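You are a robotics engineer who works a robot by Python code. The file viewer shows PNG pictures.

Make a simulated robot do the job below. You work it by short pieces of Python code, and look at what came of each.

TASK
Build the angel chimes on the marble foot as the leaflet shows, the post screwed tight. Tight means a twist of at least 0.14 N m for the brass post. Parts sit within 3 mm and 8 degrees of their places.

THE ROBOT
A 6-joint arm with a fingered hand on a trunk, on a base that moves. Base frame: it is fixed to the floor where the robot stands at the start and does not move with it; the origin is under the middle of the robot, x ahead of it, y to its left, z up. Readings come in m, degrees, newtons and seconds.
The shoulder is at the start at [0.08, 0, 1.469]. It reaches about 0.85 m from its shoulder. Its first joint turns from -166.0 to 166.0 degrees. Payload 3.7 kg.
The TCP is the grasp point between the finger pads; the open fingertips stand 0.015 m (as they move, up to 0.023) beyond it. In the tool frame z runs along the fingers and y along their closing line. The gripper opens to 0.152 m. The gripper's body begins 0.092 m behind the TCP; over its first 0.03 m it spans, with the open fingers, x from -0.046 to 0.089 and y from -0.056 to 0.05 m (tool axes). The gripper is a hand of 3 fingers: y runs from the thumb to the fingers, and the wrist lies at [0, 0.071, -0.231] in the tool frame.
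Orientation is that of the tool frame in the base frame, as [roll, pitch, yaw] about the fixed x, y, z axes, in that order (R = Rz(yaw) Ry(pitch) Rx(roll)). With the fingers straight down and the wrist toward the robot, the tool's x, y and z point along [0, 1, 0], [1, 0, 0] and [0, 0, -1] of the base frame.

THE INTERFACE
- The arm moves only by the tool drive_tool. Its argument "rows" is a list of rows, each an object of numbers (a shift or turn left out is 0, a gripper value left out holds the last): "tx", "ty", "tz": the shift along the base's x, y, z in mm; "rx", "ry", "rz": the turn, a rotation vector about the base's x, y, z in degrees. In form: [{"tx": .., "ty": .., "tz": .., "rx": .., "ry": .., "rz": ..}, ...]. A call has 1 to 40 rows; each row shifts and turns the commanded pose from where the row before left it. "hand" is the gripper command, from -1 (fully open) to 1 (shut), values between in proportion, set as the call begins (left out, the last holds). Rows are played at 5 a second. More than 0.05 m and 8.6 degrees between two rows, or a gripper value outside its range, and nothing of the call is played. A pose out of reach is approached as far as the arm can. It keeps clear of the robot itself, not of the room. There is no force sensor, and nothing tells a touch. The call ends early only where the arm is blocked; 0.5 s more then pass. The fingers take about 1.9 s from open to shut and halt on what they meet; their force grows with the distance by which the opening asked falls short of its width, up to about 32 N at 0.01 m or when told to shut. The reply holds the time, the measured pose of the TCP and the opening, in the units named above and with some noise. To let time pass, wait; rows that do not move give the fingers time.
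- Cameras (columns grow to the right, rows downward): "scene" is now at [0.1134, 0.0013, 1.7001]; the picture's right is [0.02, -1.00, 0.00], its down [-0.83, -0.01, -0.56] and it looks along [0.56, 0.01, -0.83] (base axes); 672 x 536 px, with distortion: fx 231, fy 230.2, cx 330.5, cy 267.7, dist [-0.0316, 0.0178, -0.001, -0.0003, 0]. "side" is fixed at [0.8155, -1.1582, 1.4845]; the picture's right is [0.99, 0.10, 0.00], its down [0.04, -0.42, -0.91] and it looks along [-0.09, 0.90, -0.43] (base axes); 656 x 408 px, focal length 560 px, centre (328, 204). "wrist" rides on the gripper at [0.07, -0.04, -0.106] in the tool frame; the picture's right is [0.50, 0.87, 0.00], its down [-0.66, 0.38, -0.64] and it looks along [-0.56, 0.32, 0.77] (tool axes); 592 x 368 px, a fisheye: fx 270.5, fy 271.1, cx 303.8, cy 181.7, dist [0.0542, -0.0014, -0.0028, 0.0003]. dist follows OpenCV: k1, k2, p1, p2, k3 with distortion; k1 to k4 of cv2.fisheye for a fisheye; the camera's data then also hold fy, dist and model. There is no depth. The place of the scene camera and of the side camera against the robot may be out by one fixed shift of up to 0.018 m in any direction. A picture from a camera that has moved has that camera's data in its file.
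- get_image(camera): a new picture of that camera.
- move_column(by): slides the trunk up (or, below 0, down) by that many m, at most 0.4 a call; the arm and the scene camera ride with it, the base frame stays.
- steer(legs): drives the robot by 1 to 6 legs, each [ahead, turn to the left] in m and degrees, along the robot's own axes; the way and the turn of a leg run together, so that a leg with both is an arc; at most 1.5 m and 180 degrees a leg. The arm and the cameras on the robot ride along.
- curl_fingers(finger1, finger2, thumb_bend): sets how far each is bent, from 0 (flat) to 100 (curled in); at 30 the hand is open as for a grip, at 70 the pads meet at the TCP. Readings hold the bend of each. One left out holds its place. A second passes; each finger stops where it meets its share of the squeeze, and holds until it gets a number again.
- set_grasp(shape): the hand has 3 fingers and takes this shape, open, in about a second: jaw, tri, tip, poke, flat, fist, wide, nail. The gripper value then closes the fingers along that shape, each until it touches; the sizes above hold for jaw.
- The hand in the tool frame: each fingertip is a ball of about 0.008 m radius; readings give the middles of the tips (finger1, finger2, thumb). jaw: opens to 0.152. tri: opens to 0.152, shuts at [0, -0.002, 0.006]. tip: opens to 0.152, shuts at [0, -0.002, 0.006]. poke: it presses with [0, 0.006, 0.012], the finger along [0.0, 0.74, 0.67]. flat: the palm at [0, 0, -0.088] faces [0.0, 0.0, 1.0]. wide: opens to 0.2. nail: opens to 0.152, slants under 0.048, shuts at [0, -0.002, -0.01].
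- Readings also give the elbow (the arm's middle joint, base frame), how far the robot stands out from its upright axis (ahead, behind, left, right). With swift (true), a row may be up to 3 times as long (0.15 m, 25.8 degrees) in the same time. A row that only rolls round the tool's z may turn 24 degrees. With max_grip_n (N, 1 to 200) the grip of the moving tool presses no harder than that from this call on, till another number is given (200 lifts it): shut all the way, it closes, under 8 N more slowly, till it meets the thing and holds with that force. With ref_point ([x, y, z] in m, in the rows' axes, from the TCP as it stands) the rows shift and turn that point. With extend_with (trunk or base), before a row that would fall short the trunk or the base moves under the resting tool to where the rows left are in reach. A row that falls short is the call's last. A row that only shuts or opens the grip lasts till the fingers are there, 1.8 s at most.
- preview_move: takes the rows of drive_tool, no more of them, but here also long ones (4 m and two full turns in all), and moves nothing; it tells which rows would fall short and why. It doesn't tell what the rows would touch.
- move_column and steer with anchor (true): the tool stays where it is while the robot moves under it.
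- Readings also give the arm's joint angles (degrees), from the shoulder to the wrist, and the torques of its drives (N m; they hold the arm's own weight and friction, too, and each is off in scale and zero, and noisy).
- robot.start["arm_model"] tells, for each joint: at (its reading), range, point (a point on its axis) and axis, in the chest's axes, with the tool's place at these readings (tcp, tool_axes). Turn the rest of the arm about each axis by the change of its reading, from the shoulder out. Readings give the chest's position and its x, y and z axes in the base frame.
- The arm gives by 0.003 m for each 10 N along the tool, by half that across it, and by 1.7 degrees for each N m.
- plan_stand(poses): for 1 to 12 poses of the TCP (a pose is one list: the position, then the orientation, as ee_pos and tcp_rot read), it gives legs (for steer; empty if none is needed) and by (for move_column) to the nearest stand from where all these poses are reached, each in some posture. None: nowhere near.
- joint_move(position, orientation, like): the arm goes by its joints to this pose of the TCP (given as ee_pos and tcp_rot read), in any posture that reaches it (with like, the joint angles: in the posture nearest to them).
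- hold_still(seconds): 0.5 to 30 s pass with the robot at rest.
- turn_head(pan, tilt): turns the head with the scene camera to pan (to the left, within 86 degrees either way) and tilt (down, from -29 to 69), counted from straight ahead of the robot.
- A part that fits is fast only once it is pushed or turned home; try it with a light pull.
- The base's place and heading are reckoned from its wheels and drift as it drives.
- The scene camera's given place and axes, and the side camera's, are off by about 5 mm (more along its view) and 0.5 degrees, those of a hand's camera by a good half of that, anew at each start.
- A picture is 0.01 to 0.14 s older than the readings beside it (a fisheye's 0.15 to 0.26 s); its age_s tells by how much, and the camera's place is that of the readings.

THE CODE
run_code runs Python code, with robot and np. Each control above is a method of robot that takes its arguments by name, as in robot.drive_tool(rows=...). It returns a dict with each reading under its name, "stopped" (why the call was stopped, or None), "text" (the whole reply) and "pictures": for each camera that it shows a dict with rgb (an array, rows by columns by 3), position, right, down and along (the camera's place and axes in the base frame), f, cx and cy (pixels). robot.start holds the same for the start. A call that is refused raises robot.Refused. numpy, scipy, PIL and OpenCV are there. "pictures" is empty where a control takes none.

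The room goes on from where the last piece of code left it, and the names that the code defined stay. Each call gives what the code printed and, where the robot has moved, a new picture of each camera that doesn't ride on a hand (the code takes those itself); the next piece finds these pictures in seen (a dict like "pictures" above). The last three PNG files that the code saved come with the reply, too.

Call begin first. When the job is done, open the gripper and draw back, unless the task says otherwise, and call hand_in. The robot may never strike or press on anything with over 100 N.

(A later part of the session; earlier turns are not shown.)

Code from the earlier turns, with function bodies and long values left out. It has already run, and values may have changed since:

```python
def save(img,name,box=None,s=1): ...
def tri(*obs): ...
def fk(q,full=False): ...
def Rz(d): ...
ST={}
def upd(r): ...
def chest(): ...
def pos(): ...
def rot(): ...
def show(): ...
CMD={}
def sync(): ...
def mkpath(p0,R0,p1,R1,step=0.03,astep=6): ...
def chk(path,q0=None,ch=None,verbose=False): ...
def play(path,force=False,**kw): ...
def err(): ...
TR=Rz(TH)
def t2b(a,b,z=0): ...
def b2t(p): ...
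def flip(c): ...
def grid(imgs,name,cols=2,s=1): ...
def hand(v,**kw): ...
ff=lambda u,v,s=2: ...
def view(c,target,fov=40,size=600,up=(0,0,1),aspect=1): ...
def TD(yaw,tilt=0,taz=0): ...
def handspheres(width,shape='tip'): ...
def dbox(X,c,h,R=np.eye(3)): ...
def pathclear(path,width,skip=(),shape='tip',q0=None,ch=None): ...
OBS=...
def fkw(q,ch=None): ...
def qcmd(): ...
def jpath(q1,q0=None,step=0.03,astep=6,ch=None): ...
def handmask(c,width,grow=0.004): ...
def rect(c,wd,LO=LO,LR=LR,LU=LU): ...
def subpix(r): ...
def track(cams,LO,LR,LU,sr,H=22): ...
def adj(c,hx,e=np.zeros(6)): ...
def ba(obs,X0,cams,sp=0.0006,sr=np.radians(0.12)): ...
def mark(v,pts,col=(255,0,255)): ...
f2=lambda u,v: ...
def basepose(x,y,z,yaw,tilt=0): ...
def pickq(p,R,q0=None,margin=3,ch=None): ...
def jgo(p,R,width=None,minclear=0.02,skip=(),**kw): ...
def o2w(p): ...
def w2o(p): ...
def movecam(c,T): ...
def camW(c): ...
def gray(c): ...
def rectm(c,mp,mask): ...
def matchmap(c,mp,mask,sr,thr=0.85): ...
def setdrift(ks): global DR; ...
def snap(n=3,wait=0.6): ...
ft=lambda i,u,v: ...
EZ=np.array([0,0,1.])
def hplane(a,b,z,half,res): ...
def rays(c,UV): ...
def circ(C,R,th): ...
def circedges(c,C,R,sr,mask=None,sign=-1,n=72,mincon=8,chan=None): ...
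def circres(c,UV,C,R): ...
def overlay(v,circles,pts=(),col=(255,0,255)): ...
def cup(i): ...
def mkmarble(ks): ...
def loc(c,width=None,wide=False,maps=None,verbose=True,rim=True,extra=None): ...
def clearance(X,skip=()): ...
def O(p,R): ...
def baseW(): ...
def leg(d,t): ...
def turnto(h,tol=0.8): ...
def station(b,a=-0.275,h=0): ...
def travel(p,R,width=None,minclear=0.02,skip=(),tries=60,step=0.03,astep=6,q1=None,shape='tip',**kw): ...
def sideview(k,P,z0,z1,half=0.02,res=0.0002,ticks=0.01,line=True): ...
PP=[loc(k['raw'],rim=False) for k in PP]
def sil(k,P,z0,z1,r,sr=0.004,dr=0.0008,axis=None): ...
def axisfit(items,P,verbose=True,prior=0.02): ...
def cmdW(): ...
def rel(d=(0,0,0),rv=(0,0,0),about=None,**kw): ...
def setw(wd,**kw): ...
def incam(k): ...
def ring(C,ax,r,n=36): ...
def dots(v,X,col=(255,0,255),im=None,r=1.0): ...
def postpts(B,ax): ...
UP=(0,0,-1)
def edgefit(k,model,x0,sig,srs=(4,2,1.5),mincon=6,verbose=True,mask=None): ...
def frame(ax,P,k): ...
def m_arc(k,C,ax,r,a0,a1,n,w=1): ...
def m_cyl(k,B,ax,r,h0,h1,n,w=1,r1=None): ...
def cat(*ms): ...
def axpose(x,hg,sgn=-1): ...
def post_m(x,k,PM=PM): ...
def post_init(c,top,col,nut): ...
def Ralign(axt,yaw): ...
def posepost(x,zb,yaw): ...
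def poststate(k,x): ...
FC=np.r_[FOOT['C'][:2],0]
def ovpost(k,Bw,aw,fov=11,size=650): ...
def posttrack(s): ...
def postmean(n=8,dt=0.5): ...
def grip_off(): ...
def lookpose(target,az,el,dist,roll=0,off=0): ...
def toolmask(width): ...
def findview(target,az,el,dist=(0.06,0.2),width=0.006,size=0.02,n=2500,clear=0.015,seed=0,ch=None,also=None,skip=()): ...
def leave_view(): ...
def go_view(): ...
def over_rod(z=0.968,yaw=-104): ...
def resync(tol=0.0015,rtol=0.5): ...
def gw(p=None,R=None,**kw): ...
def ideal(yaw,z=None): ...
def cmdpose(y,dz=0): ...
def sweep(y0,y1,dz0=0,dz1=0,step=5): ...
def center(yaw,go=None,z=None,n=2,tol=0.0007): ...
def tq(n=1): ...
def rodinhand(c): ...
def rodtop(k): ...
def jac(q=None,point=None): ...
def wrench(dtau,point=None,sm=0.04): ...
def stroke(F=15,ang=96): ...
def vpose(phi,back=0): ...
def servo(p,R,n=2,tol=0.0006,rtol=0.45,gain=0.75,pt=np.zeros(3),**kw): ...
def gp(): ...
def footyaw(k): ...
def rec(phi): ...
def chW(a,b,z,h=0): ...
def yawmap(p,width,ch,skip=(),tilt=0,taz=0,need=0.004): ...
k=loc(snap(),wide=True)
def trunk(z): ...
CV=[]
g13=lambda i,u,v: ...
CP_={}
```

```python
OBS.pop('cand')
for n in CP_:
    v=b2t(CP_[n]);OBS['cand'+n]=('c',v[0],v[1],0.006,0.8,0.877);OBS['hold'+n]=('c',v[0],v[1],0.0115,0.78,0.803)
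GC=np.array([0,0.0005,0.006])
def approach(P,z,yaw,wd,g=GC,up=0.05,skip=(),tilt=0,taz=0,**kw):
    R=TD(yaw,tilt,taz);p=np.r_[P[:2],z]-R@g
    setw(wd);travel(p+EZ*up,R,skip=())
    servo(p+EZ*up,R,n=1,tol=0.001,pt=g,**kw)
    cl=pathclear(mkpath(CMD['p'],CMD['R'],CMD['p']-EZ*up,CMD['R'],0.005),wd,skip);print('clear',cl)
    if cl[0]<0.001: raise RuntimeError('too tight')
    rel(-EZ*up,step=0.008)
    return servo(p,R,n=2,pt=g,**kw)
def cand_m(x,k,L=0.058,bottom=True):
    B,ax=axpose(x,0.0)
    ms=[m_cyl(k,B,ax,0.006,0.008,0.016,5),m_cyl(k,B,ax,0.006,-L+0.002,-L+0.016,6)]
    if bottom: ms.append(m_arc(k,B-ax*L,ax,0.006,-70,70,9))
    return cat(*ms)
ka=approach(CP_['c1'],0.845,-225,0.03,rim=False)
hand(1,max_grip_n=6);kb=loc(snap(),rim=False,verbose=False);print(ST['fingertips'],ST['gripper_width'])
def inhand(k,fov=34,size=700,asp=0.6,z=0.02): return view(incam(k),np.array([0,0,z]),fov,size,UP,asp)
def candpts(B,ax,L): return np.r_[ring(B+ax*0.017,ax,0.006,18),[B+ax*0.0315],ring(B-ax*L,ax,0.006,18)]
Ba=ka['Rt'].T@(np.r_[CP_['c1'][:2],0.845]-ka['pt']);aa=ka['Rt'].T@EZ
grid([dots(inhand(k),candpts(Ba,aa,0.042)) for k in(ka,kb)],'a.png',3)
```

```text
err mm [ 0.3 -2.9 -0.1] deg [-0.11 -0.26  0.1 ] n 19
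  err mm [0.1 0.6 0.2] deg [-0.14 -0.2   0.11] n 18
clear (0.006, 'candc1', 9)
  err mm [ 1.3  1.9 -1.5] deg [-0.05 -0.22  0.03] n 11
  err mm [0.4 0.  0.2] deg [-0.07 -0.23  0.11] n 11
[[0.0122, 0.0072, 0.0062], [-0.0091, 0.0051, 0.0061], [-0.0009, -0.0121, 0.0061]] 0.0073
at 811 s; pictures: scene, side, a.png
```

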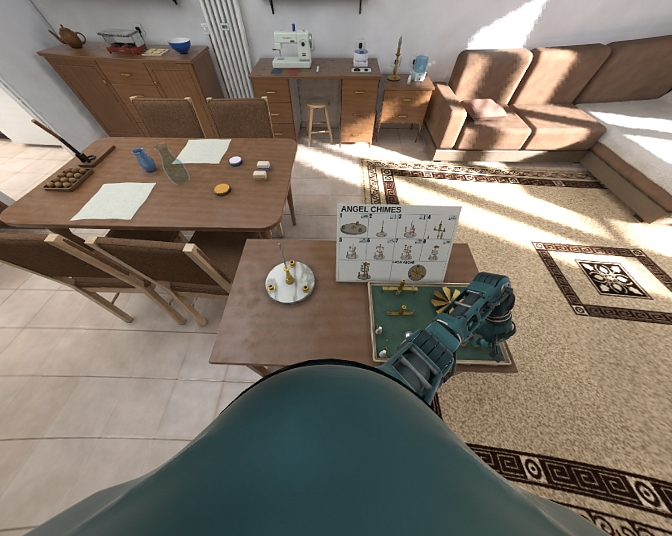

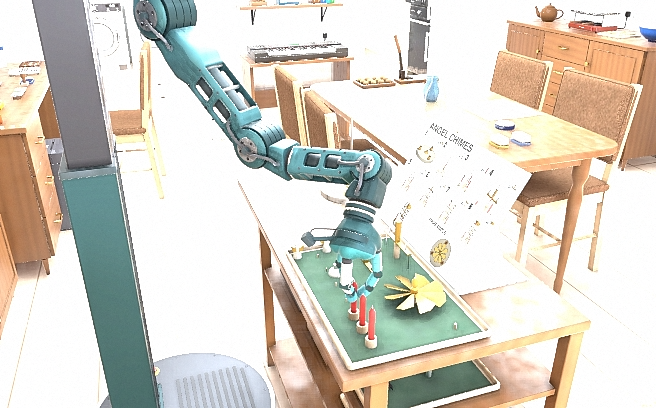

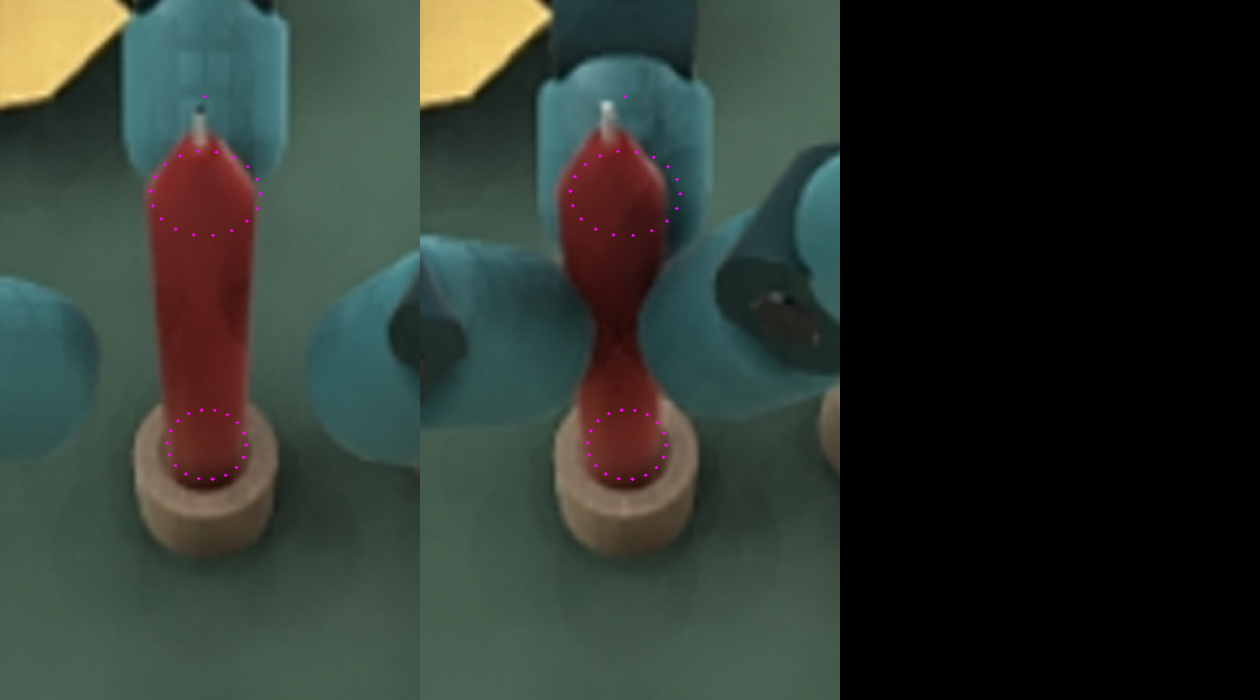

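```python
rel(EZ*0.012,step=0.003);kc=loc(snap(),rim=False,verbose=False)
rel(EZ*0.028,step=0.005);kd=loc(snap(),rim=False,verbose=False);ke=loc(snap(),rim=False,verbose=False);print(ST['fingertips'],ST['gripper_width'])
grid([dots(inhand(k,40),candpts(Ba,aa,0.057)) for k in(kc,kd,ke)],'a.png',3)
```

```text
[[0.0122, 0.0072, 0.0062], [-0.0091, 0.0051, 0.0061], [-0.0009, -0.0121, 0.0061]] 0.0073
at 815 s; pictures: scene, side, a.png
```

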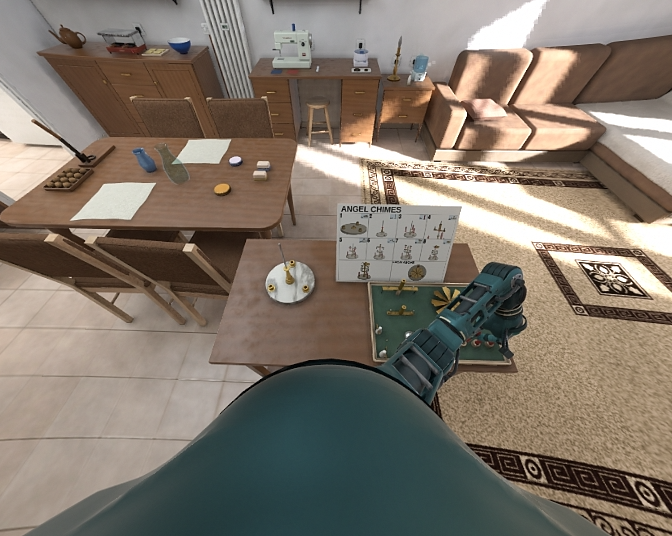

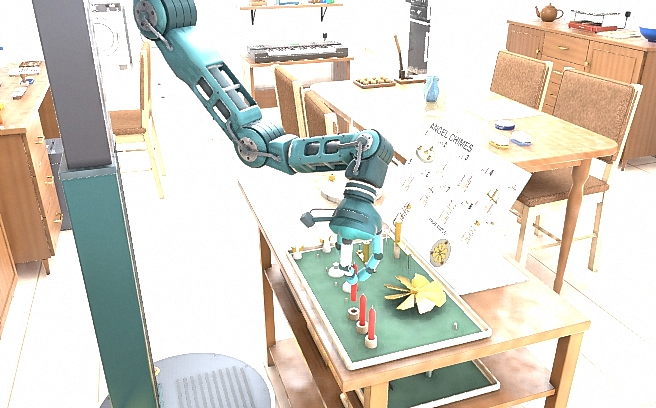

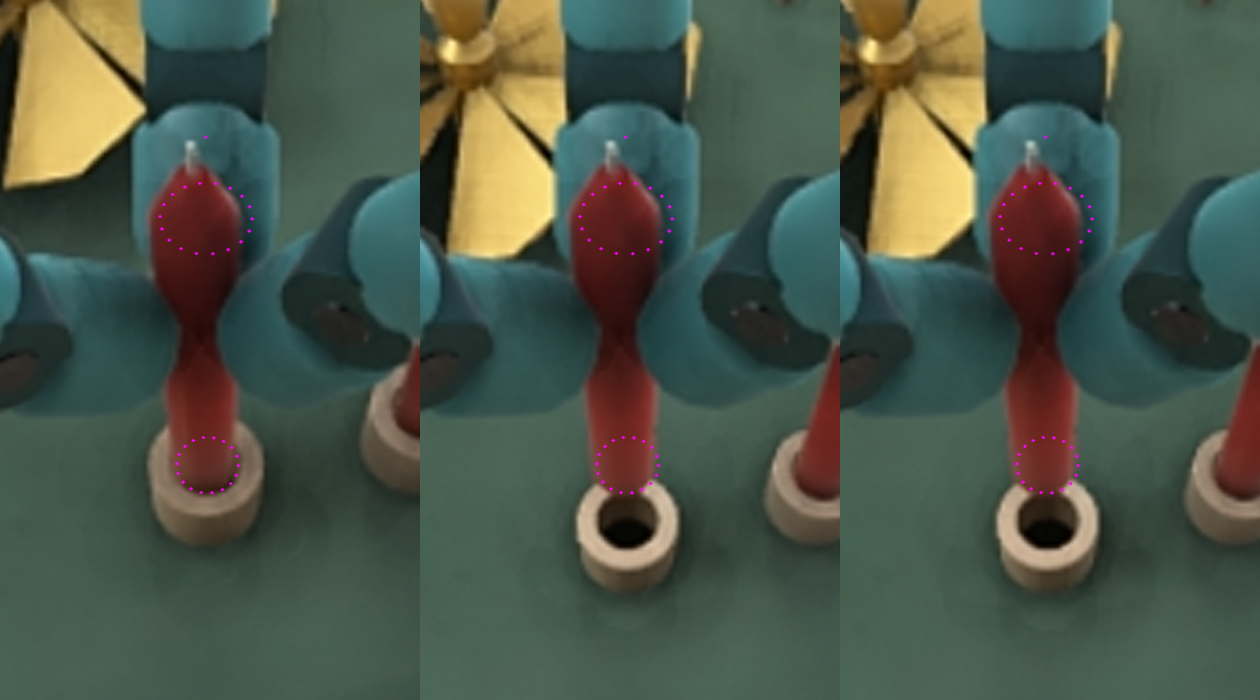

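```python
lib=r'''
HELD=np.zeros((0,4))
def allspheres(p,R,width,q=None,shape='tip',ch=None):
    S=np.r_[handspheres(width,shape),HELD];X=np.c_[S[:,:3]@R.T+p,S[:,3]]
    if q is not None:
        cp,cR=ch if ch is not None else chest();T,ps=fk(q,True);A=[]
        for t in np.linspace(0,1,7):
            A.append(np.r_[cp+cR@(ps[3]*(1-t)+ps[4]*t),0.045]);A.append(np.r_[cp+cR@(ps[1]*(1-t)+ps[2]*t),0.058])
        X=np.r_[X,A]
    return X
'''
open('lib18.py','w').write(lib);exec(lib)
OBS.pop('candc1')
HELD=np.array([[0,0,z,0.008] for z in np.arange(0.01,0.06,0.008)])
LC=0.057
def candfit(c,x0,L=None):
    return edgefit(incam(c),lambda x,k:cand_m(x,k,LC if L is None else L),x0,[1,1,0.2,2,2],srs=(4,2,1.5))
xc=candfit(ke,np.r_[Ba*1000+[0.5,1,0],0,0.5])
def objpose(x,L,target,yaw):
    B,ax=axpose(x,L);R=Ralign(ax,yaw);return np.array(target)-R@B,R,B
def objstate(k,x,L,target):
    B,ax=axpose(x,L);Bw=k['pt']+k['Rt']@B;aw=k['Rt']@ax
    print('  bottom-target mm',(TR.T@(Bw-target)*1000).round(1),'tilt',np.degrees(TR.T@aw)[:2].round(2));return Bw,aw
rel(EZ*0.03,rv=(0,0,25),step=0.01)
travel(t2b(0.1,0.2,0.96),TD(-175),step=0.02)
travel(t2b(0.2,0.6,0.97),TD(-130),step=0.025)
p,R,B=objpose(xc,LC,cup(0)+EZ*0.03,-122)
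travel(p,R,step=0.02,minclear=0.02)
k=loc(snap());xc=candfit(k,xc);Bw,aw=objstate(k,xc,LC,cup(0));show();save(flip(k),'a.png',None,2)
```

```text
edgefit 31 / 31 med px 0.20 [ 0.51  1.86  5.74 -0.03  0.44] sd [0.47 0.3  0.2  0.51 0.33]
loc 7 32 med 0.32 corr [-0.3  0.8 -0.   0.4  0.6 -0.1] sd [0.2 0.3 0.2 1.1 1.1 1. ]
edgefit 30 / 31 med px 0.21 [ 0.56  1.82  5.77 -0.11  0.44] sd [0.51 0.33 0.2  0.55 0.36]
  bottom-target mm [ 0.7  4.8 30.1] tilt [-0.09  0.12]
t 828.5 pos [0.8074, 0.4546, 0.9094] rot [179.8, 0.1, -96.7] w 0.0074 q [-22.4, 54.5, 0.0, 36.7, -33.8, -69.1, -119.4] base [0.287, 0.0129, 25.3] chz 1.3402 stopped None
at 829 s; pictures: scene, side, a.png
```

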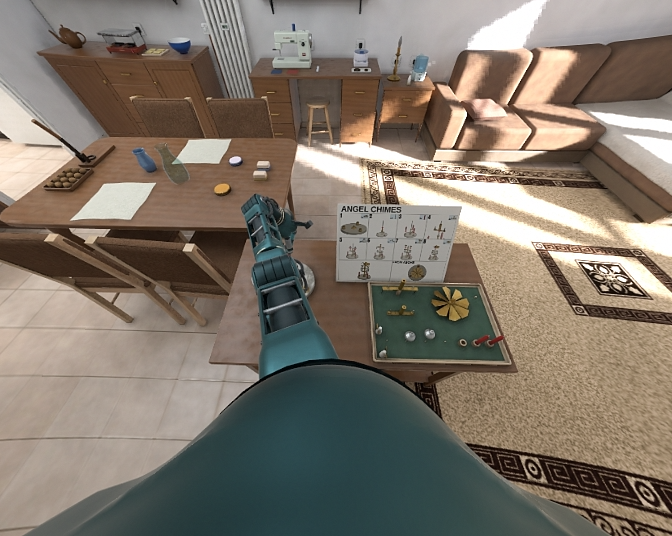

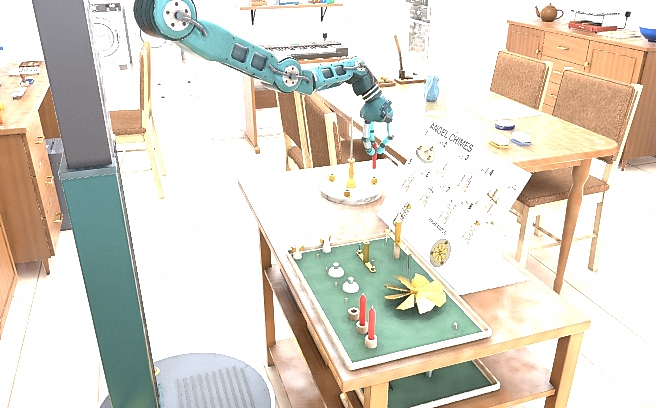

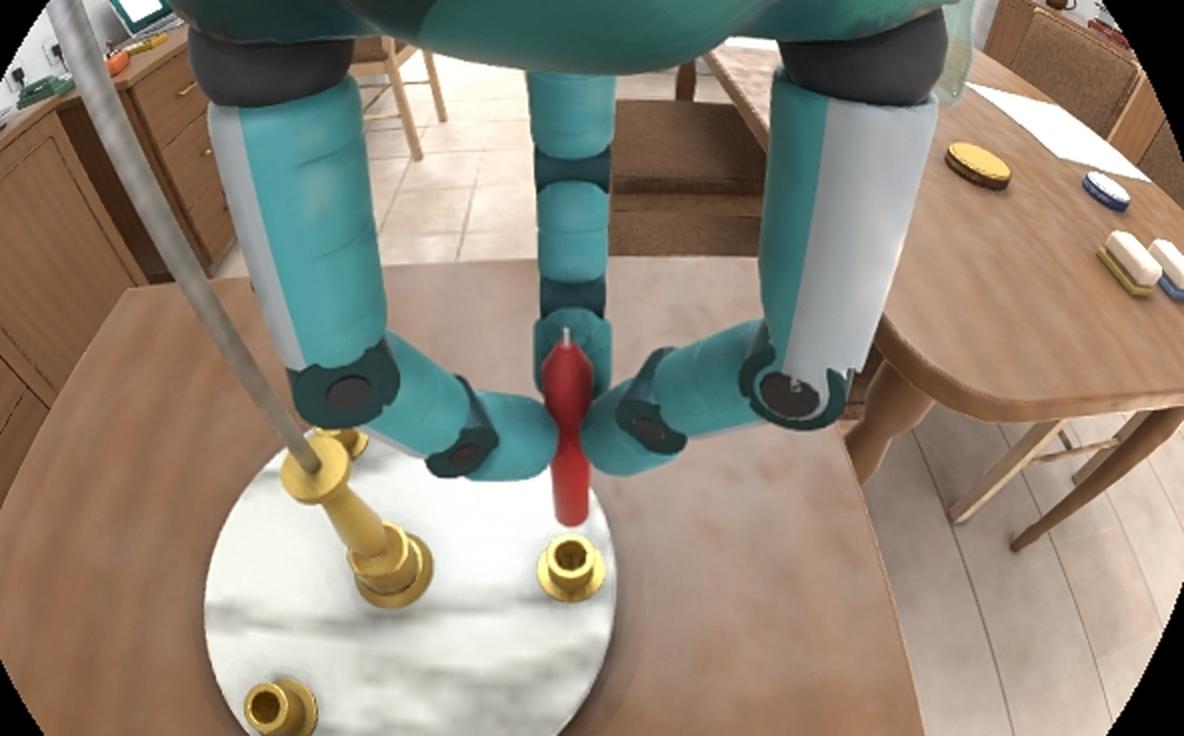

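```python
def cupfit(k,i):
    C_=cup(i);m=lambda x,kk:cat(m_arc(kk,C_+np.r_[x*1e-3,0],EZ,0.0062,0,345,24),m_arc(kk,C_+np.r_[x*1e-3,0],EZ,0.0096,-100,100,14))
    x=edgefit(k,m,[0,0],[1,1],srs=(2,1.2),mincon=10,verbose=False);print('  cup corr',(TR.T@np.r_[x,0]).round(2));return C_+np.r_[x*1e-3,0]
def hover(fit,L,target,h,n=3,tol=0.00035,x=None):
    for i in range(n+1):
        k=loc(snap(3,0.5),verbose=False);x=fit(k,x);Bw,aw=objstate(k,x,L,target);d=target+EZ*h-Bw
        if i==n or (np.linalg.norm(d[:2])<tol and abs(d[2])<0.0012): break
        if np.linalg.norm(d[:2])>0.012: raise RuntimeError('far')
        if np.linalg.norm(d)<0.002:
            rel(d*0.85+EZ*0.003);rel(-EZ*0.003,step=0.0015)
        else: rel(d,step=0.005)
    return k,x,Bw,aw
def cfit(k,x): return edgefit(incam(k),lambda x,k:cand_m(x,k,LC),x,[.5,.5,0.2,1,1],srs=(3,1.5),verbose=False)
T_=cupfit(k,0);rel(np.r_[(T_-Bw)[:2],-0.008])
k=loc(snap());T_=(T_+cupfit(k,0))/2
k,xc,Bw,aw=hover(cfit,LC,T_,0.003,x=xc)
v=view(k,T_,14,600);save(dots(v,ring(Bw,aw,0.006),(0,0,255),dots(v,np.r_[ring(T_,EZ,0.0062),ring(T_,EZ,0.0096)])),'a.png')
```

```text
cup corr [-0.07  0.25  0.  ]
loc 7 33 med 0.53 corr [ 0.1  0.9  0.1  0.1  0.4 -0. ] sd [0.2 0.3 0.2 1.1 1.  1. ]
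  cup corr [-0.2  0.4  0. ]
  bottom-target mm [ 0.1 -0.6 22.2] tilt [-0.12  0.34]
  bottom-target mm [-0.2 -2.5  3.2] tilt [0.15 0.81]
  bottom-target mm [-0.  -1.7  1.8] tilt [0.03 2.42]
  bottom-target mm [ 0.1 -2.2  3.6] tilt [-0.13  4.3 ]
at 834 s; pictures: scene, side, a.png
```

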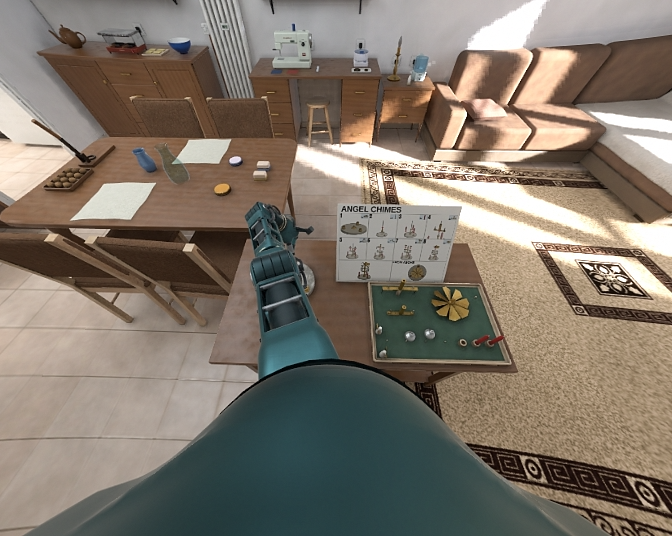

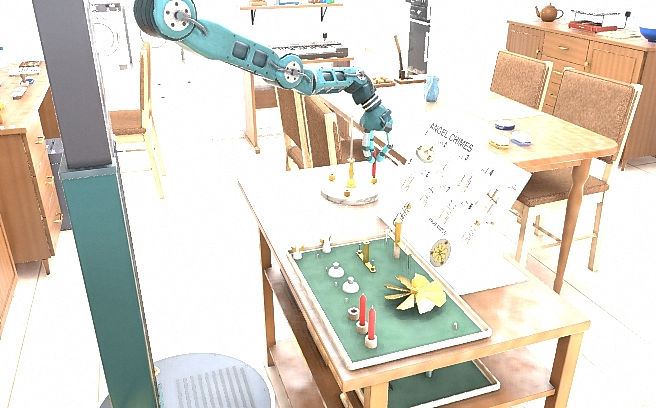

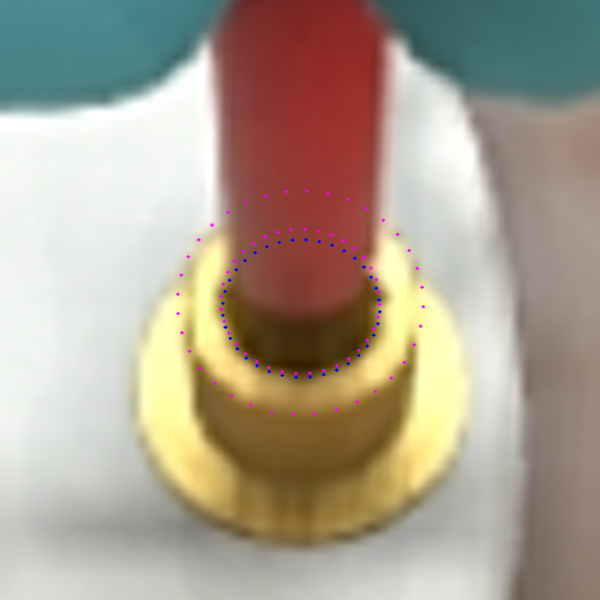

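```python
xc=np.array([0.54,1.84,5.76,-0.07,0.44])
fixed=lambda k,x:x
k,xc,Bw,aw=hover(fixed,LC,T_,0.004,x=xc)
v=view(k,T_,14,600);save(dots(v,ring(Bw,aw,0.006),(0,0,255),dots(v,np.r_[ring(T_,EZ,0.0062),ring(T_,EZ,0.0096)])),'a.png')
```

```text
bottom-target mm [0.2 2.6 3.7] tilt [-0.1   0.12]
  bottom-target mm [-0.7  0.6  4.8] tilt [-0.2   0.15]
  bottom-target mm [-0.7 -1.   3.9] tilt [-0.19  0.05]
  bottom-target mm [0.6 0.5 5. ] tilt [-0.13  0.07]
at 840 s; pictures: scene, side, a.png
```

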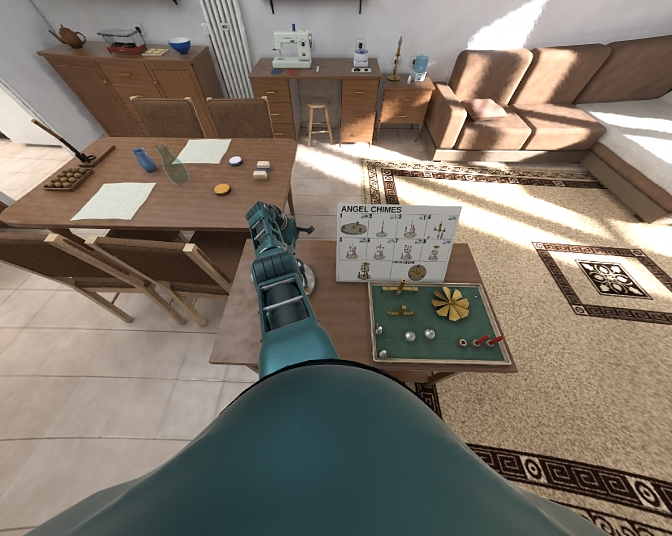

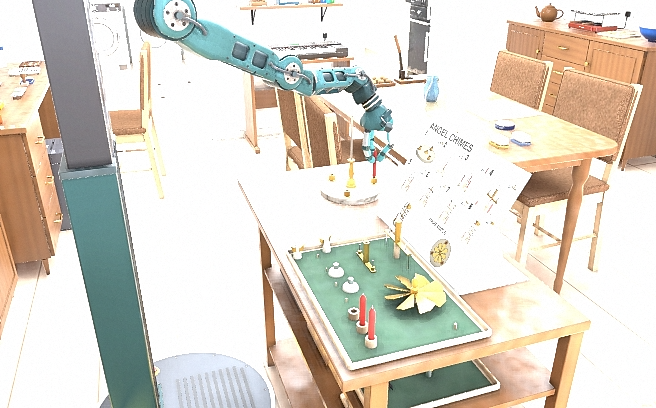

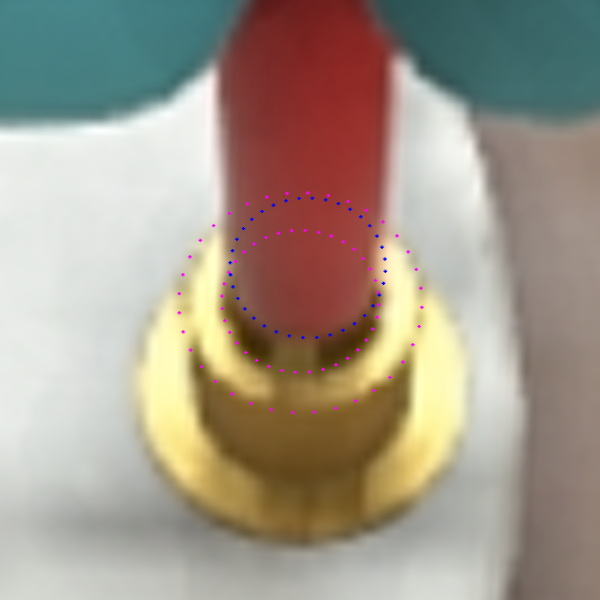

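```python
def force(t0,point=None):
    t1=tq(1);w_,sd,chi=wrench(t1-t0,pos()+rot()@np.array([0,0,0.03]) if point is None else point,sm=0.05);return TR.T@w_[:3]
def insert(x,L,target,t0,hmin,step=0.002,fmax=3.0,corr=0.5,nmax=30):
    for i in range(nmax):
        k=loc(snap(2,0),verbose=False) if i else loc(snap(2,0.5),verbose=False)
        B,ax=axpose(x,L);Bw=k['pt']+k['Rt']@B;d=Bw-target;F=force(t0,w2o(Bw))
        print('  at',(TR.T@d*1000).round(1),'F',F.round(1))
        if F[2]<-fmax or d[2]<hmin+0.0004: break
        rel(np.r_[-d[:2]*corr,-min(step,d[2]-hmin)],step=0.001)
    return k,d,F
t0=tq(2)
k,d,F=insert(xc,LC,T_,t0,-0.02,corr=0.4)
v=view(k,T_+EZ*0.02,30,700);save(v['rgb'],'a.png')
```

```text
at [0.5 0.6 4.9] F [-0.1  0.   0. ]
  at [ 0.6 -0.2  2. ] F [-0.1  0.   0.2]
  at [1.5 0.1 1.2] F [ 0.  -0.   0.1]
  at [-0.1 -0.4 -1.6] F [-0.1  0.  -0.1]
  at [ 1.1  0.5 -3.5] F [-0.1 -0.1  0.2]
  at [-0.8 -0.  -5.1] F [ 0.2  0.2 -0.6]
  at [-0.5  0.5 -8.2] F [-0.2 -0.  -0.1]
Traceback (most recent call last):
  File "code79", line 13, in <module>
    k,d,F=insert(xc,LC,T_,t0,-0.02,corr=0.4)
          ~~~~~~^^^^^^^^^^^^^^^^^^^^^^^^^^^^
  File "code79", line 10, in insert
    rel(np.r_[-d[:2]*corr,-min(step,d[2]-hmin)],step=0.001)
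    ~~~^^^^^^^^^^^^^^^^^^^^^^^^^^^^^^^^^^^^^^^^^^^^^^^^^^^^
RuntimeError: path: no ik at 0/3
at 851 s; pictures: scene, side
```

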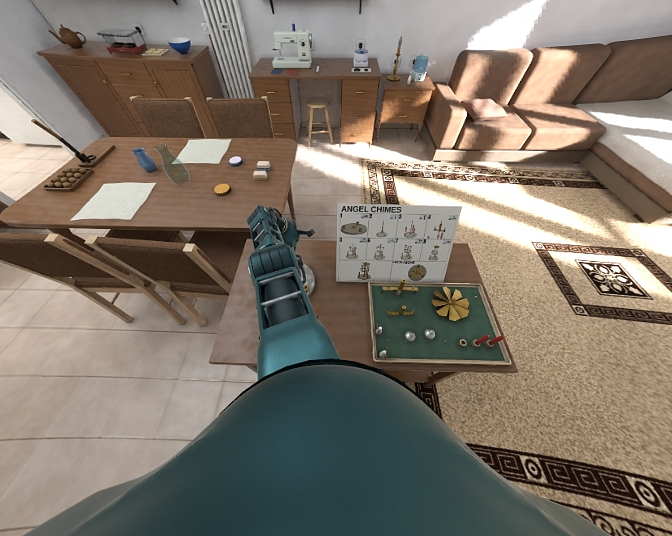

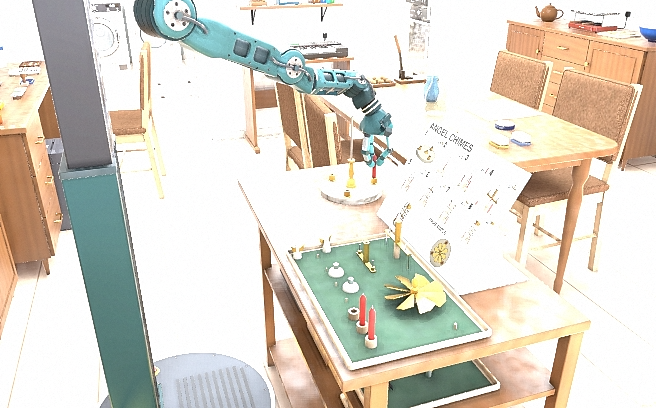

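```python
print(ST['joint angles'],err())
ab=CMD['R']@(xc[:3]*1e-3);Rr_=Rz(17)
path=mkpath(CMD['p'],CMD['R'],CMD['p']+ab-Rr_@ab,Rr_@CMD['R'],astep=2);print(pathclear(path,0.008,('cup0',)),chk(path))
play(path);t0=tq(2)
k,d,F=insert(xc,LC,T_,t0,-0.022,corr=0.3)
v=view(k,T_+EZ*0.02,30,700);save(v['rgb'],'a.png');print(ST['joint angles'])
```

```text
[-22.1, 58.2, 0.0, 19.9, -37.4, -58.3, -111.2] (array([-0.119 ,  2.1953,  1.191 ]), array([-0.0193, -0.3004,  0.11  ]))
(0.0062, 'foot', 0) (True, 'margin 21 maxstep 3', array([ -20.305 ,   50.1658,    0.    ,   37.5289,  -26.1508,  -56.6982, -136.0142]))
  at [ 0.7  0.1 -9.1] F [-0.  -0.1 -0.1]
  at [ -0.6   1.  -10.8] F [ 0.  -0.  -0.2]
  at [  1.    1.7 -12.5] F [ 0.1 -0.1 -0.3]
  at [  0.6   0.  -15.3] F [ 0.1 -0.3  0.2]
  at [  0.6   0.6 -15.6] F [ 0.2 -0.1 -3.2]
[-20.5, 50.7, 0.0, 34.5, -27.2, -54.4, -134.3]
at 862 s; pictures: scene, side, a.png
```

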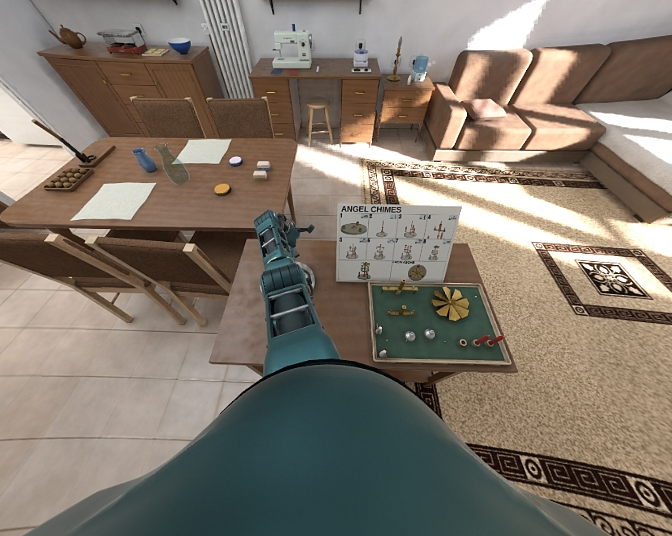

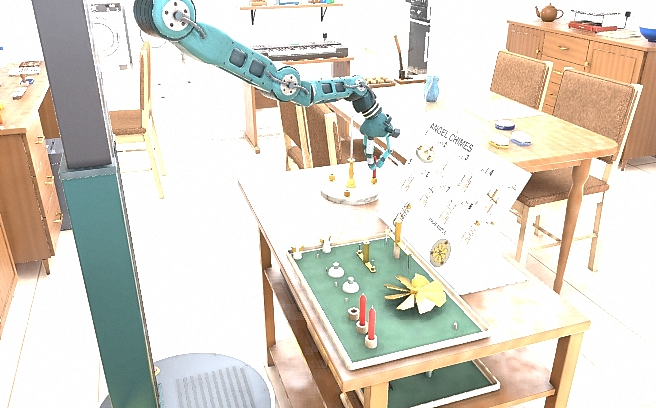

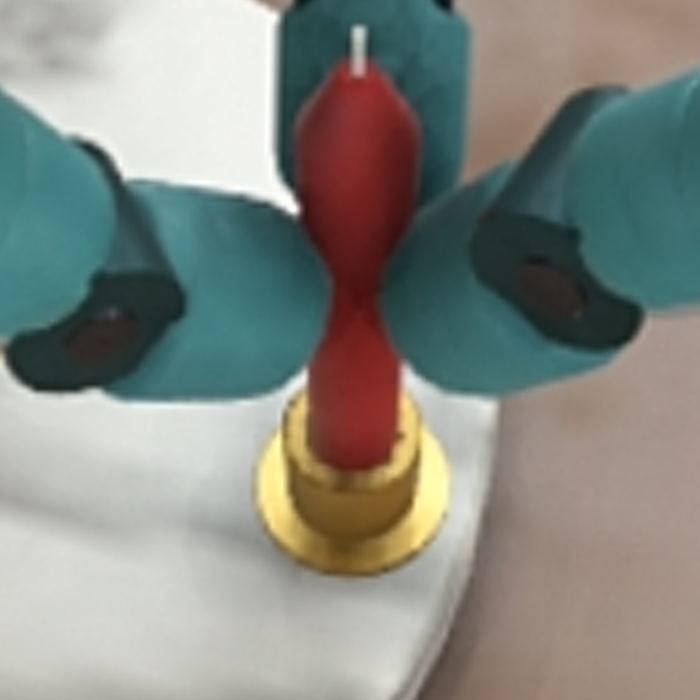

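```python
k,d,F=insert(xc,LC,T_,t0,-0.022,corr=0.0,fmax=5.5,nmax=3)
k=loc(snap(),verbose=False);print(cfit(k,xc))
rel(EZ*0.001);setw(0.03);HELD=np.zeros((0,4));ka=loc(snap(),verbose=False)
rel(EZ*0.05,step=0.01);kb=loc(snap())
v=b2t(cup(0));OBS['candB']=('c',v[0],v[1],0.006,0.8,0.891)
grid([sideview(k,cup(0),0.79,0.9,0.02,0.00015) for k in(ka,kb)],'a.png',2)
```

```text
at [  0.5   0.8 -15.8] F [ 0.2 -0.1 -3. ]
  at [  1.2   0.4 -16.2] F [ 0.3 -0.  -4.7]
  at [  1.2   1.  -16.5] F [ 0.3  0.2 -6.2]
[ 1.1007  1.7506  5.7836 -1.9418  1.0568]
loc 11 44 med 0.55 corr [ 0.2  2.4 -0.6  0.8  1.1  0.3] sd [0.2 0.3 0.2 1.  1.  1. ]
at 871 s; pictures: scene, side, a.png
```

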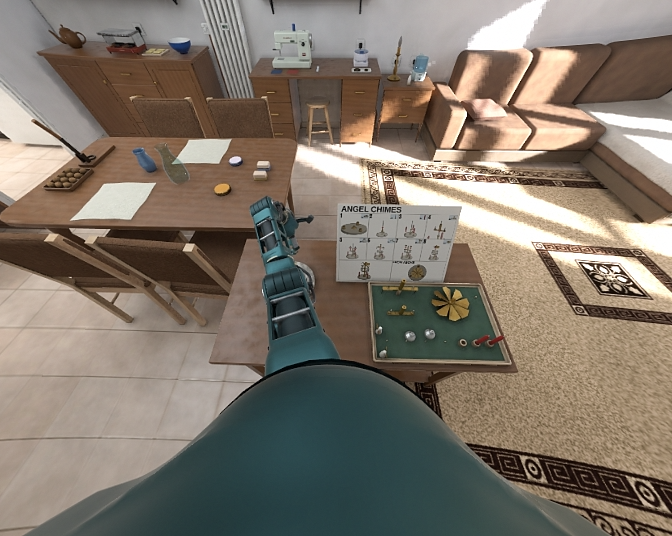

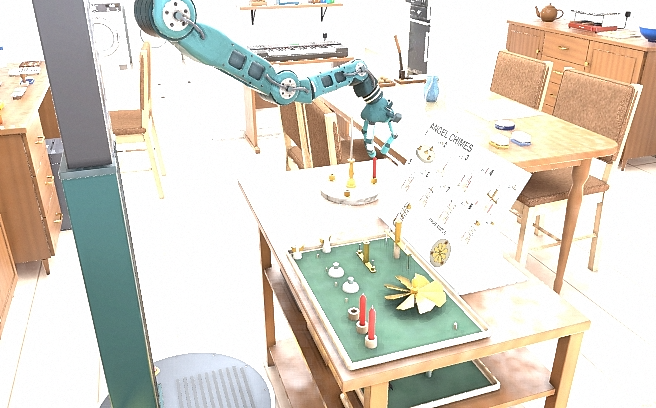

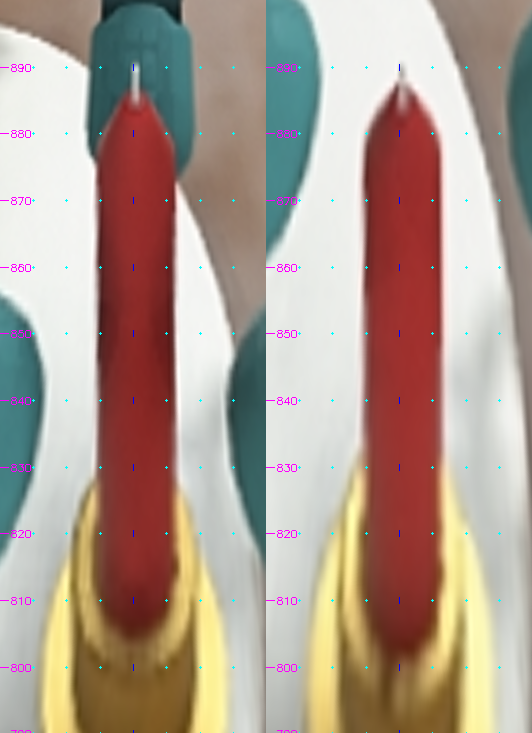

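```python
rel(EZ*0.03,step=0.015)
travel(t2b(0.2,0.6,0.97),TD(-130),step=0.025,tries=150)
travel(t2b(0.1,0.2,0.96),TD(-175))
def pickcandle(n,yaw):
    global HELD
    ka=approach(CP_[n],0.845,yaw,0.03,g=np.array([0.0003,0.0014,0.006]),rim=False)
    Ba=ka['Rt'].T@(np.r_[CP_[n][:2],0.845]-ka['pt']);aa=ka['Rt'].T@EZ
    hand(1,max_grip_n=6);kb=loc(snap(2),rim=False,verbose=False);print(ST['fingertips'],ST['gripper_width'])
    rel(EZ*0.012,step=0.003);rel(EZ*0.045,step=0.006);OBS.pop('cand'+n)
    HELD=np.array([[0,0,z,0.008] for z in np.arange(0.01,0.06,0.008)])
    kc=snap();x=candfit(kc,np.array([0.5,1.8,Ba[2]*1000,0,0.4]))
    grid([dots(inhand(k,40),candpts(Ba,aa,0.042)) for k in(ka,kb)]+[dots(inhand(kc,40),candpts(*axpose(x,0),LC))],'a.png',3);return x
xc=pickcandle('c2',-222)
```

```text
err mm [-0.  -1.3  3.7] deg [ 0.25 -0.1  -0.22] n 19
  err mm [-0.1 -0.   0.3] deg [ 0.22 -0.13 -0.23] n 19
clear (0.0069, 'candc2', 9)
  err mm [1.5 0.1 0.7] deg [ 0.25  0.02 -0.25] n 9
  err mm [ 0.9  0.7 -1. ] deg [ 0.25 -0.08 -0.19] n 9
  err mm [0.  0.  0.4] deg [ 0.26 -0.03 -0.28] n 8
[[0.0125, 0.0069, 0.0056], [-0.009, 0.005, 0.0057], [0.0002, -0.0107, 0.005]] 0.0082
edgefit 31 / 31 med px 0.11 [0.89 1.92 5.63 0.14 0.02] sd [0.47 0.3  0.2  0.5  0.32]
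at 893 s; pictures: scene, side, a.png
```

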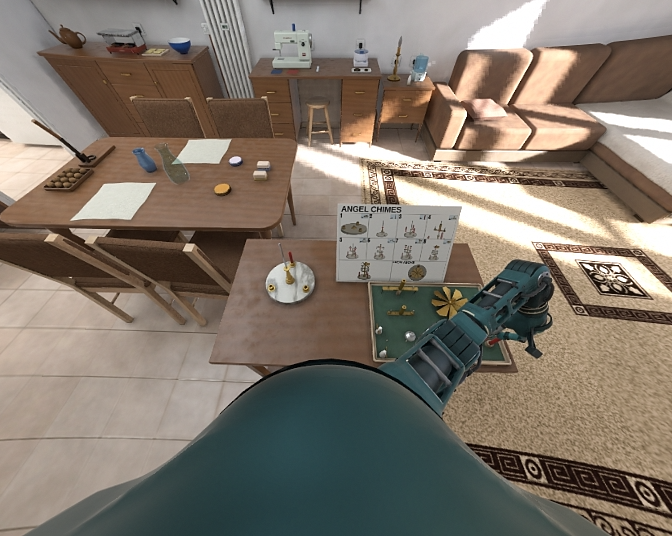

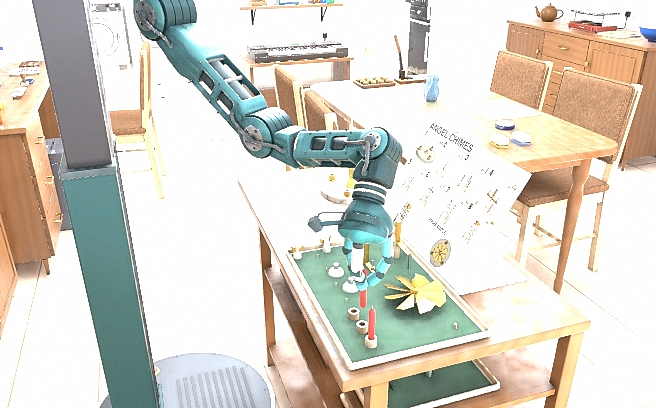

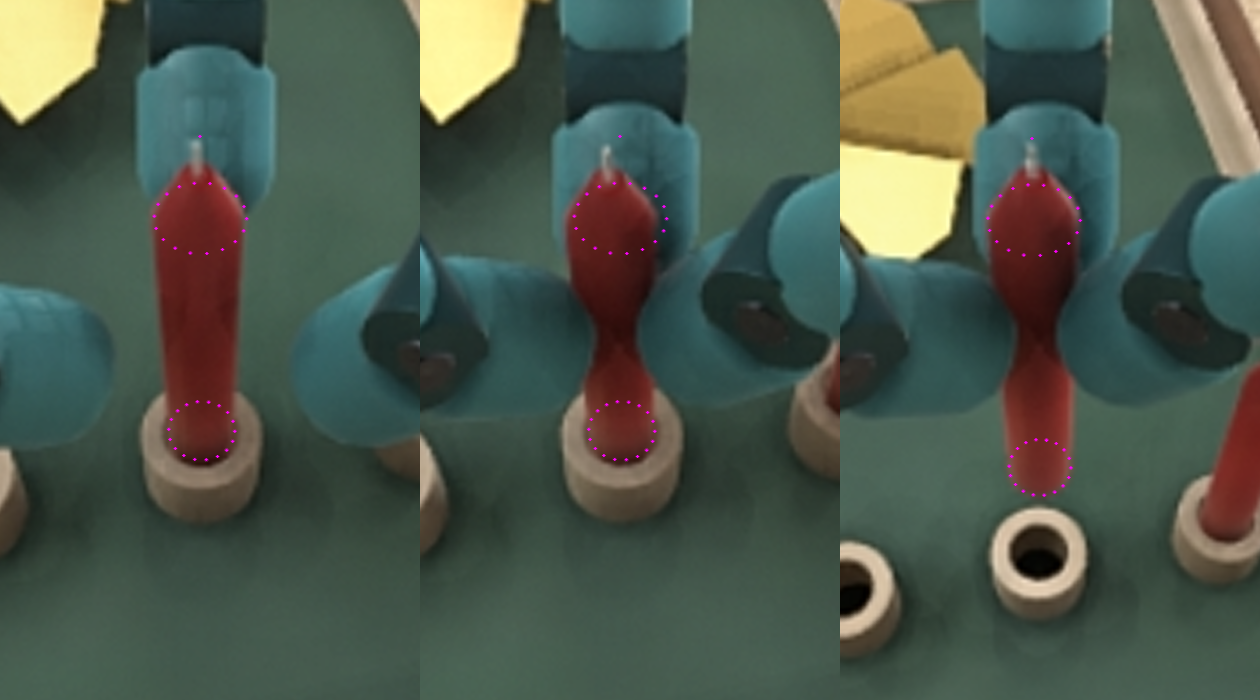

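```python
def hover(fit,L,target,h,n=3,tol=0.0006,x=None):
    for i in range(n+1):
        k=loc(snap(3,0.5),verbose=False);x=fit(k,x);Bw,aw=objstate(k,x,L,target);d=target+EZ*h-Bw
        if i==n or (np.linalg.norm(d[:2])<tol and abs(d[2])<0.0015): break
        if np.linalg.norm(d[:2])>0.012: raise RuntimeError('far')
        rel(d*(0.6 if np.linalg.norm(d)<0.002 else 1),step=0.005)
    return k,x,Bw,aw
def tocup(i,yaw,x):
    rel(EZ*0.02,rv=(0,0,15),step=0.01)
    travel(t2b(0.1,0.2,0.96),TD(-175),step=0.02)
    travel(t2b(0.17,0.66,0.96),TD(-135),step=0.025)
    p,R,B=objpose(x,LC,cup(i)+EZ*0.03,yaw)
    print(pathclear(mkpath(*O(p,R),*O(p-EZ*0.047,R),0.005),0.03,('cup%d'%i,'foot')),chk(mkpath(*O(p,R),*O(p-EZ*0.05,R),0.005),pickq(*O(p,R))))
    travel(p,R,step=0.02,minclear=0.02,tries=150)
    k=loc(snap());x2=candfit(k,x);Bw,aw=objstate(k,x2,LC,cup(i));T_=cupfit(k,i)
    x=(x+x2)/2 if np.abs(x2-x).max()<0.6 else x2
    rel(np.r_[(T_-Bw)[:2],-0.008]);k=loc(snap());T_=(T_+cupfit(k,i))/2
    k,x,Bw,aw=hover(fixed,LC,T_,0.004,x=x)
    v=view(k,T_,14,500);grid([flip(k),dots(v,ring(Bw,aw,0.006),(0,0,255),dots(v,np.r_[ring(T_,EZ,0.0062),ring(T_,EZ,0.0096)]))],'a.png')
    return x,T_
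xc,T_=tocup(1,-150,xc)
```

```text
Traceback (most recent call last):
  File "code83", line 22, in <module>
    xc,T_=tocup(1,-150,xc)
          ~~~~~^^^^^^^^^^^
  File "code83", line 12, in tocup
    travel(t2b(0.17,0.66,0.96),TD(-135),step=0.025)
    ~~~~~~^^^^^^^^^^^^^^^^^^^^^^^^^^^^^^^^^^^^^^^^^
  File "code24", line 6, in pickq
    if not so: raise RuntimeError('no ik')
               ^^^^^^^^^^^^^^^^^^^^^^^^^^^
RuntimeError: no ik
at 896 s; pictures: scene, side
```

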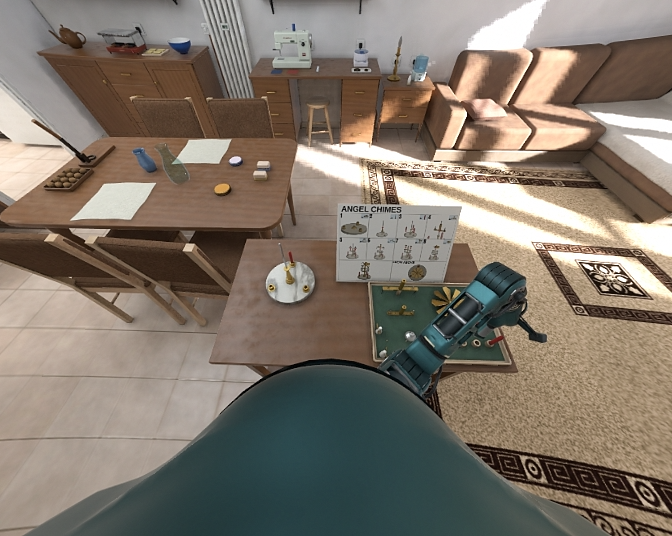

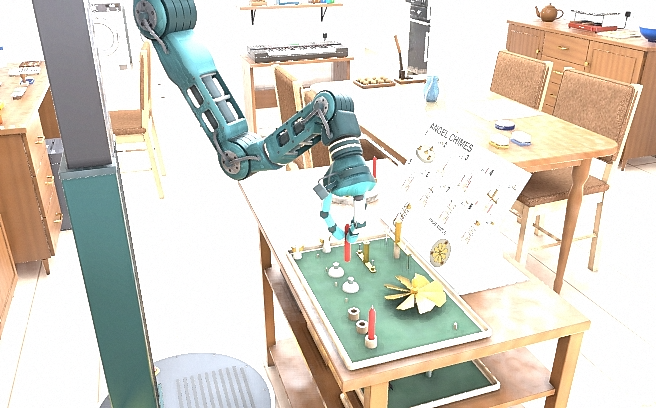

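```python
def tocup(i,yaw,x):
    travel(t2b(0.2,0.6,0.95),TD(-130),step=0.025)
    p,R,B=objpose(x,LC,cup(i)+EZ*0.03,yaw)
    print(pathclear(mkpath(*O(p,R),*O(p-EZ*0.047,R),0.005),0.03,('cup%d'%i,'foot')),chk(mkpath(*O(p,R),*O(p-EZ*0.05,R),0.005),pickq(*O(p,R))))
    travel(p,R,step=0.02,minclear=0.02,tries=150)
    k=loc(snap());x2=candfit(k,x);Bw,aw=objstate(k,x2,LC,cup(i));T_=cupfit(k,i)
    x=(x+x2)/2 if np.abs(x2-x).max()<0.6 else x2
    rel(np.r_[(T_-Bw)[:2],-0.008]);k=loc(snap());T_=(T_+cupfit(k,i))/2
    k,x,Bw,aw=hover(fixed,LC,T_,0.004,x=x)
    v=view(k,T_,14,500);grid([flip(k),dots(v,ring(Bw,aw,0.006),(0,0,255),dots(v,np.r_[ring(T_,EZ,0.0062),ring(T_,EZ,0.0096)]))],'a.png')
    return x,T_
xc,T_=tocup(1,-148,xc)
```

```text
(0.0113, 'post', 0) (True, 'margin 14 maxstep 1', array([-34.9862,  43.2248,   0.    ,  48.9327, -39.9259, -93.7943, -89.0014]))
loc 7 28 med 0.43 corr [ 0.3  1.  -0.6 -0.3 -0.1  0.3] sd [0.3 0.3 0.2 1.1 1.1 1. ]
edgefit 29 / 31 med px 0.30 [ 0.39  2.26  5.67 -2.55 -0.41] sd [0.53 0.3  0.2  0.58 0.33]
  bottom-target mm [-1.5 -2.3 31. ] tilt [2.35 1.15]
  cup corr [0.02 0.19 0.  ]
loc 6 26 med 0.42 corr [-0.7  1.2  0.6  0.1  0.3  0.5] sd [0.3 0.3 0.2 1.1 1.1 1. ]
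  cup corr [-0.14  0.16  0.  ]
  bottom-target mm [-0.1 -0.8 22. ] tilt [2.29 1.25]
  bottom-target mm [-0.1  2.3  5.1] tilt [2.27 1.26]
  bottom-target mm [-0.1 -0.8  3.7] tilt [2.28 1.11]
  bottom-target mm [-0.1 -0.7  3.8] tilt [2.27 1.12]
at 911 s; pictures: scene, side, a.png
```

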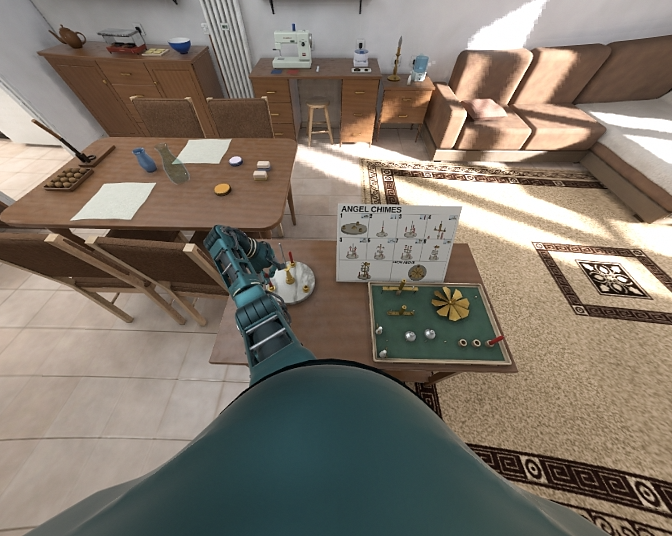

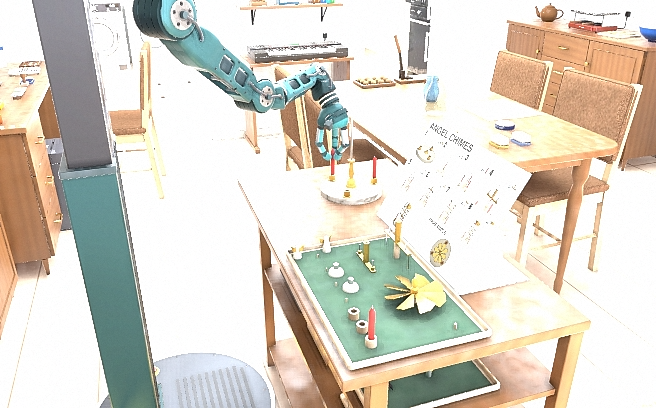

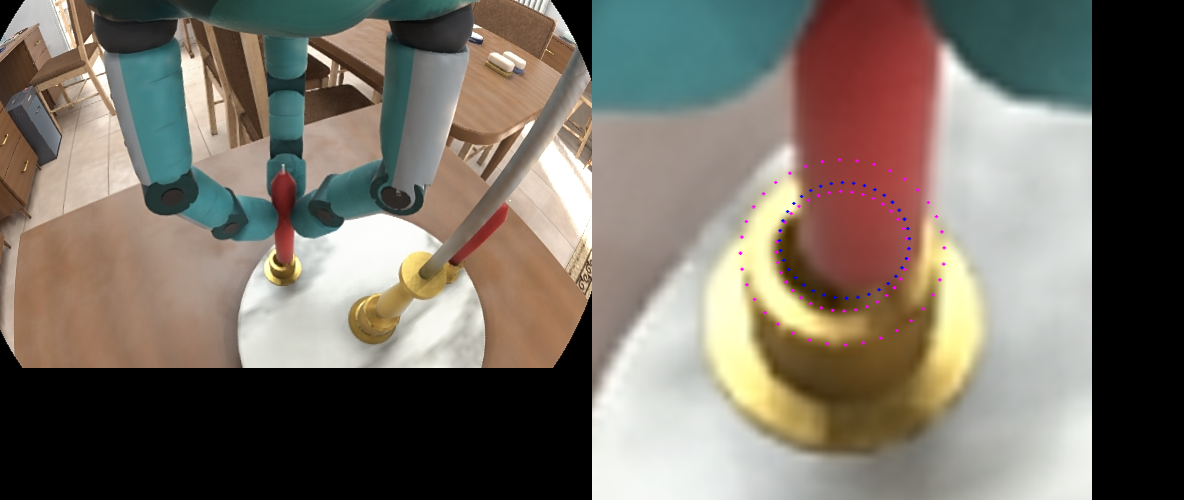

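```python
def redpic(k):
    r=k['rgb'].astype(float);kk=dict(k);v=(r[...,0]-r[...,1]).clip(0,255);kk['rgb']=np.dstack([v*1.5]*3);return kk
xc=np.array([0.89,1.92,5.63,0.14,0.02])
k,xc,Bw,aw=hover(fixed,LC,T_,0.004,x=xc)
v=view(k,T_,14,500);save(dots(v,ring(Bw,aw,0.006),(0,0,255),dots(v,np.r_[ring(T_,EZ,0.0062),ring(T_,EZ,0.0096)])),'a.png')
```

```text
bottom-target mm [ 2.1 -0.2  3.8] tilt [-0.22  0.04]
  bottom-target mm [0.2 0.2 4.1] tilt [-0.2   0.07]
at 913 s; pictures: scene, side, a.png
```

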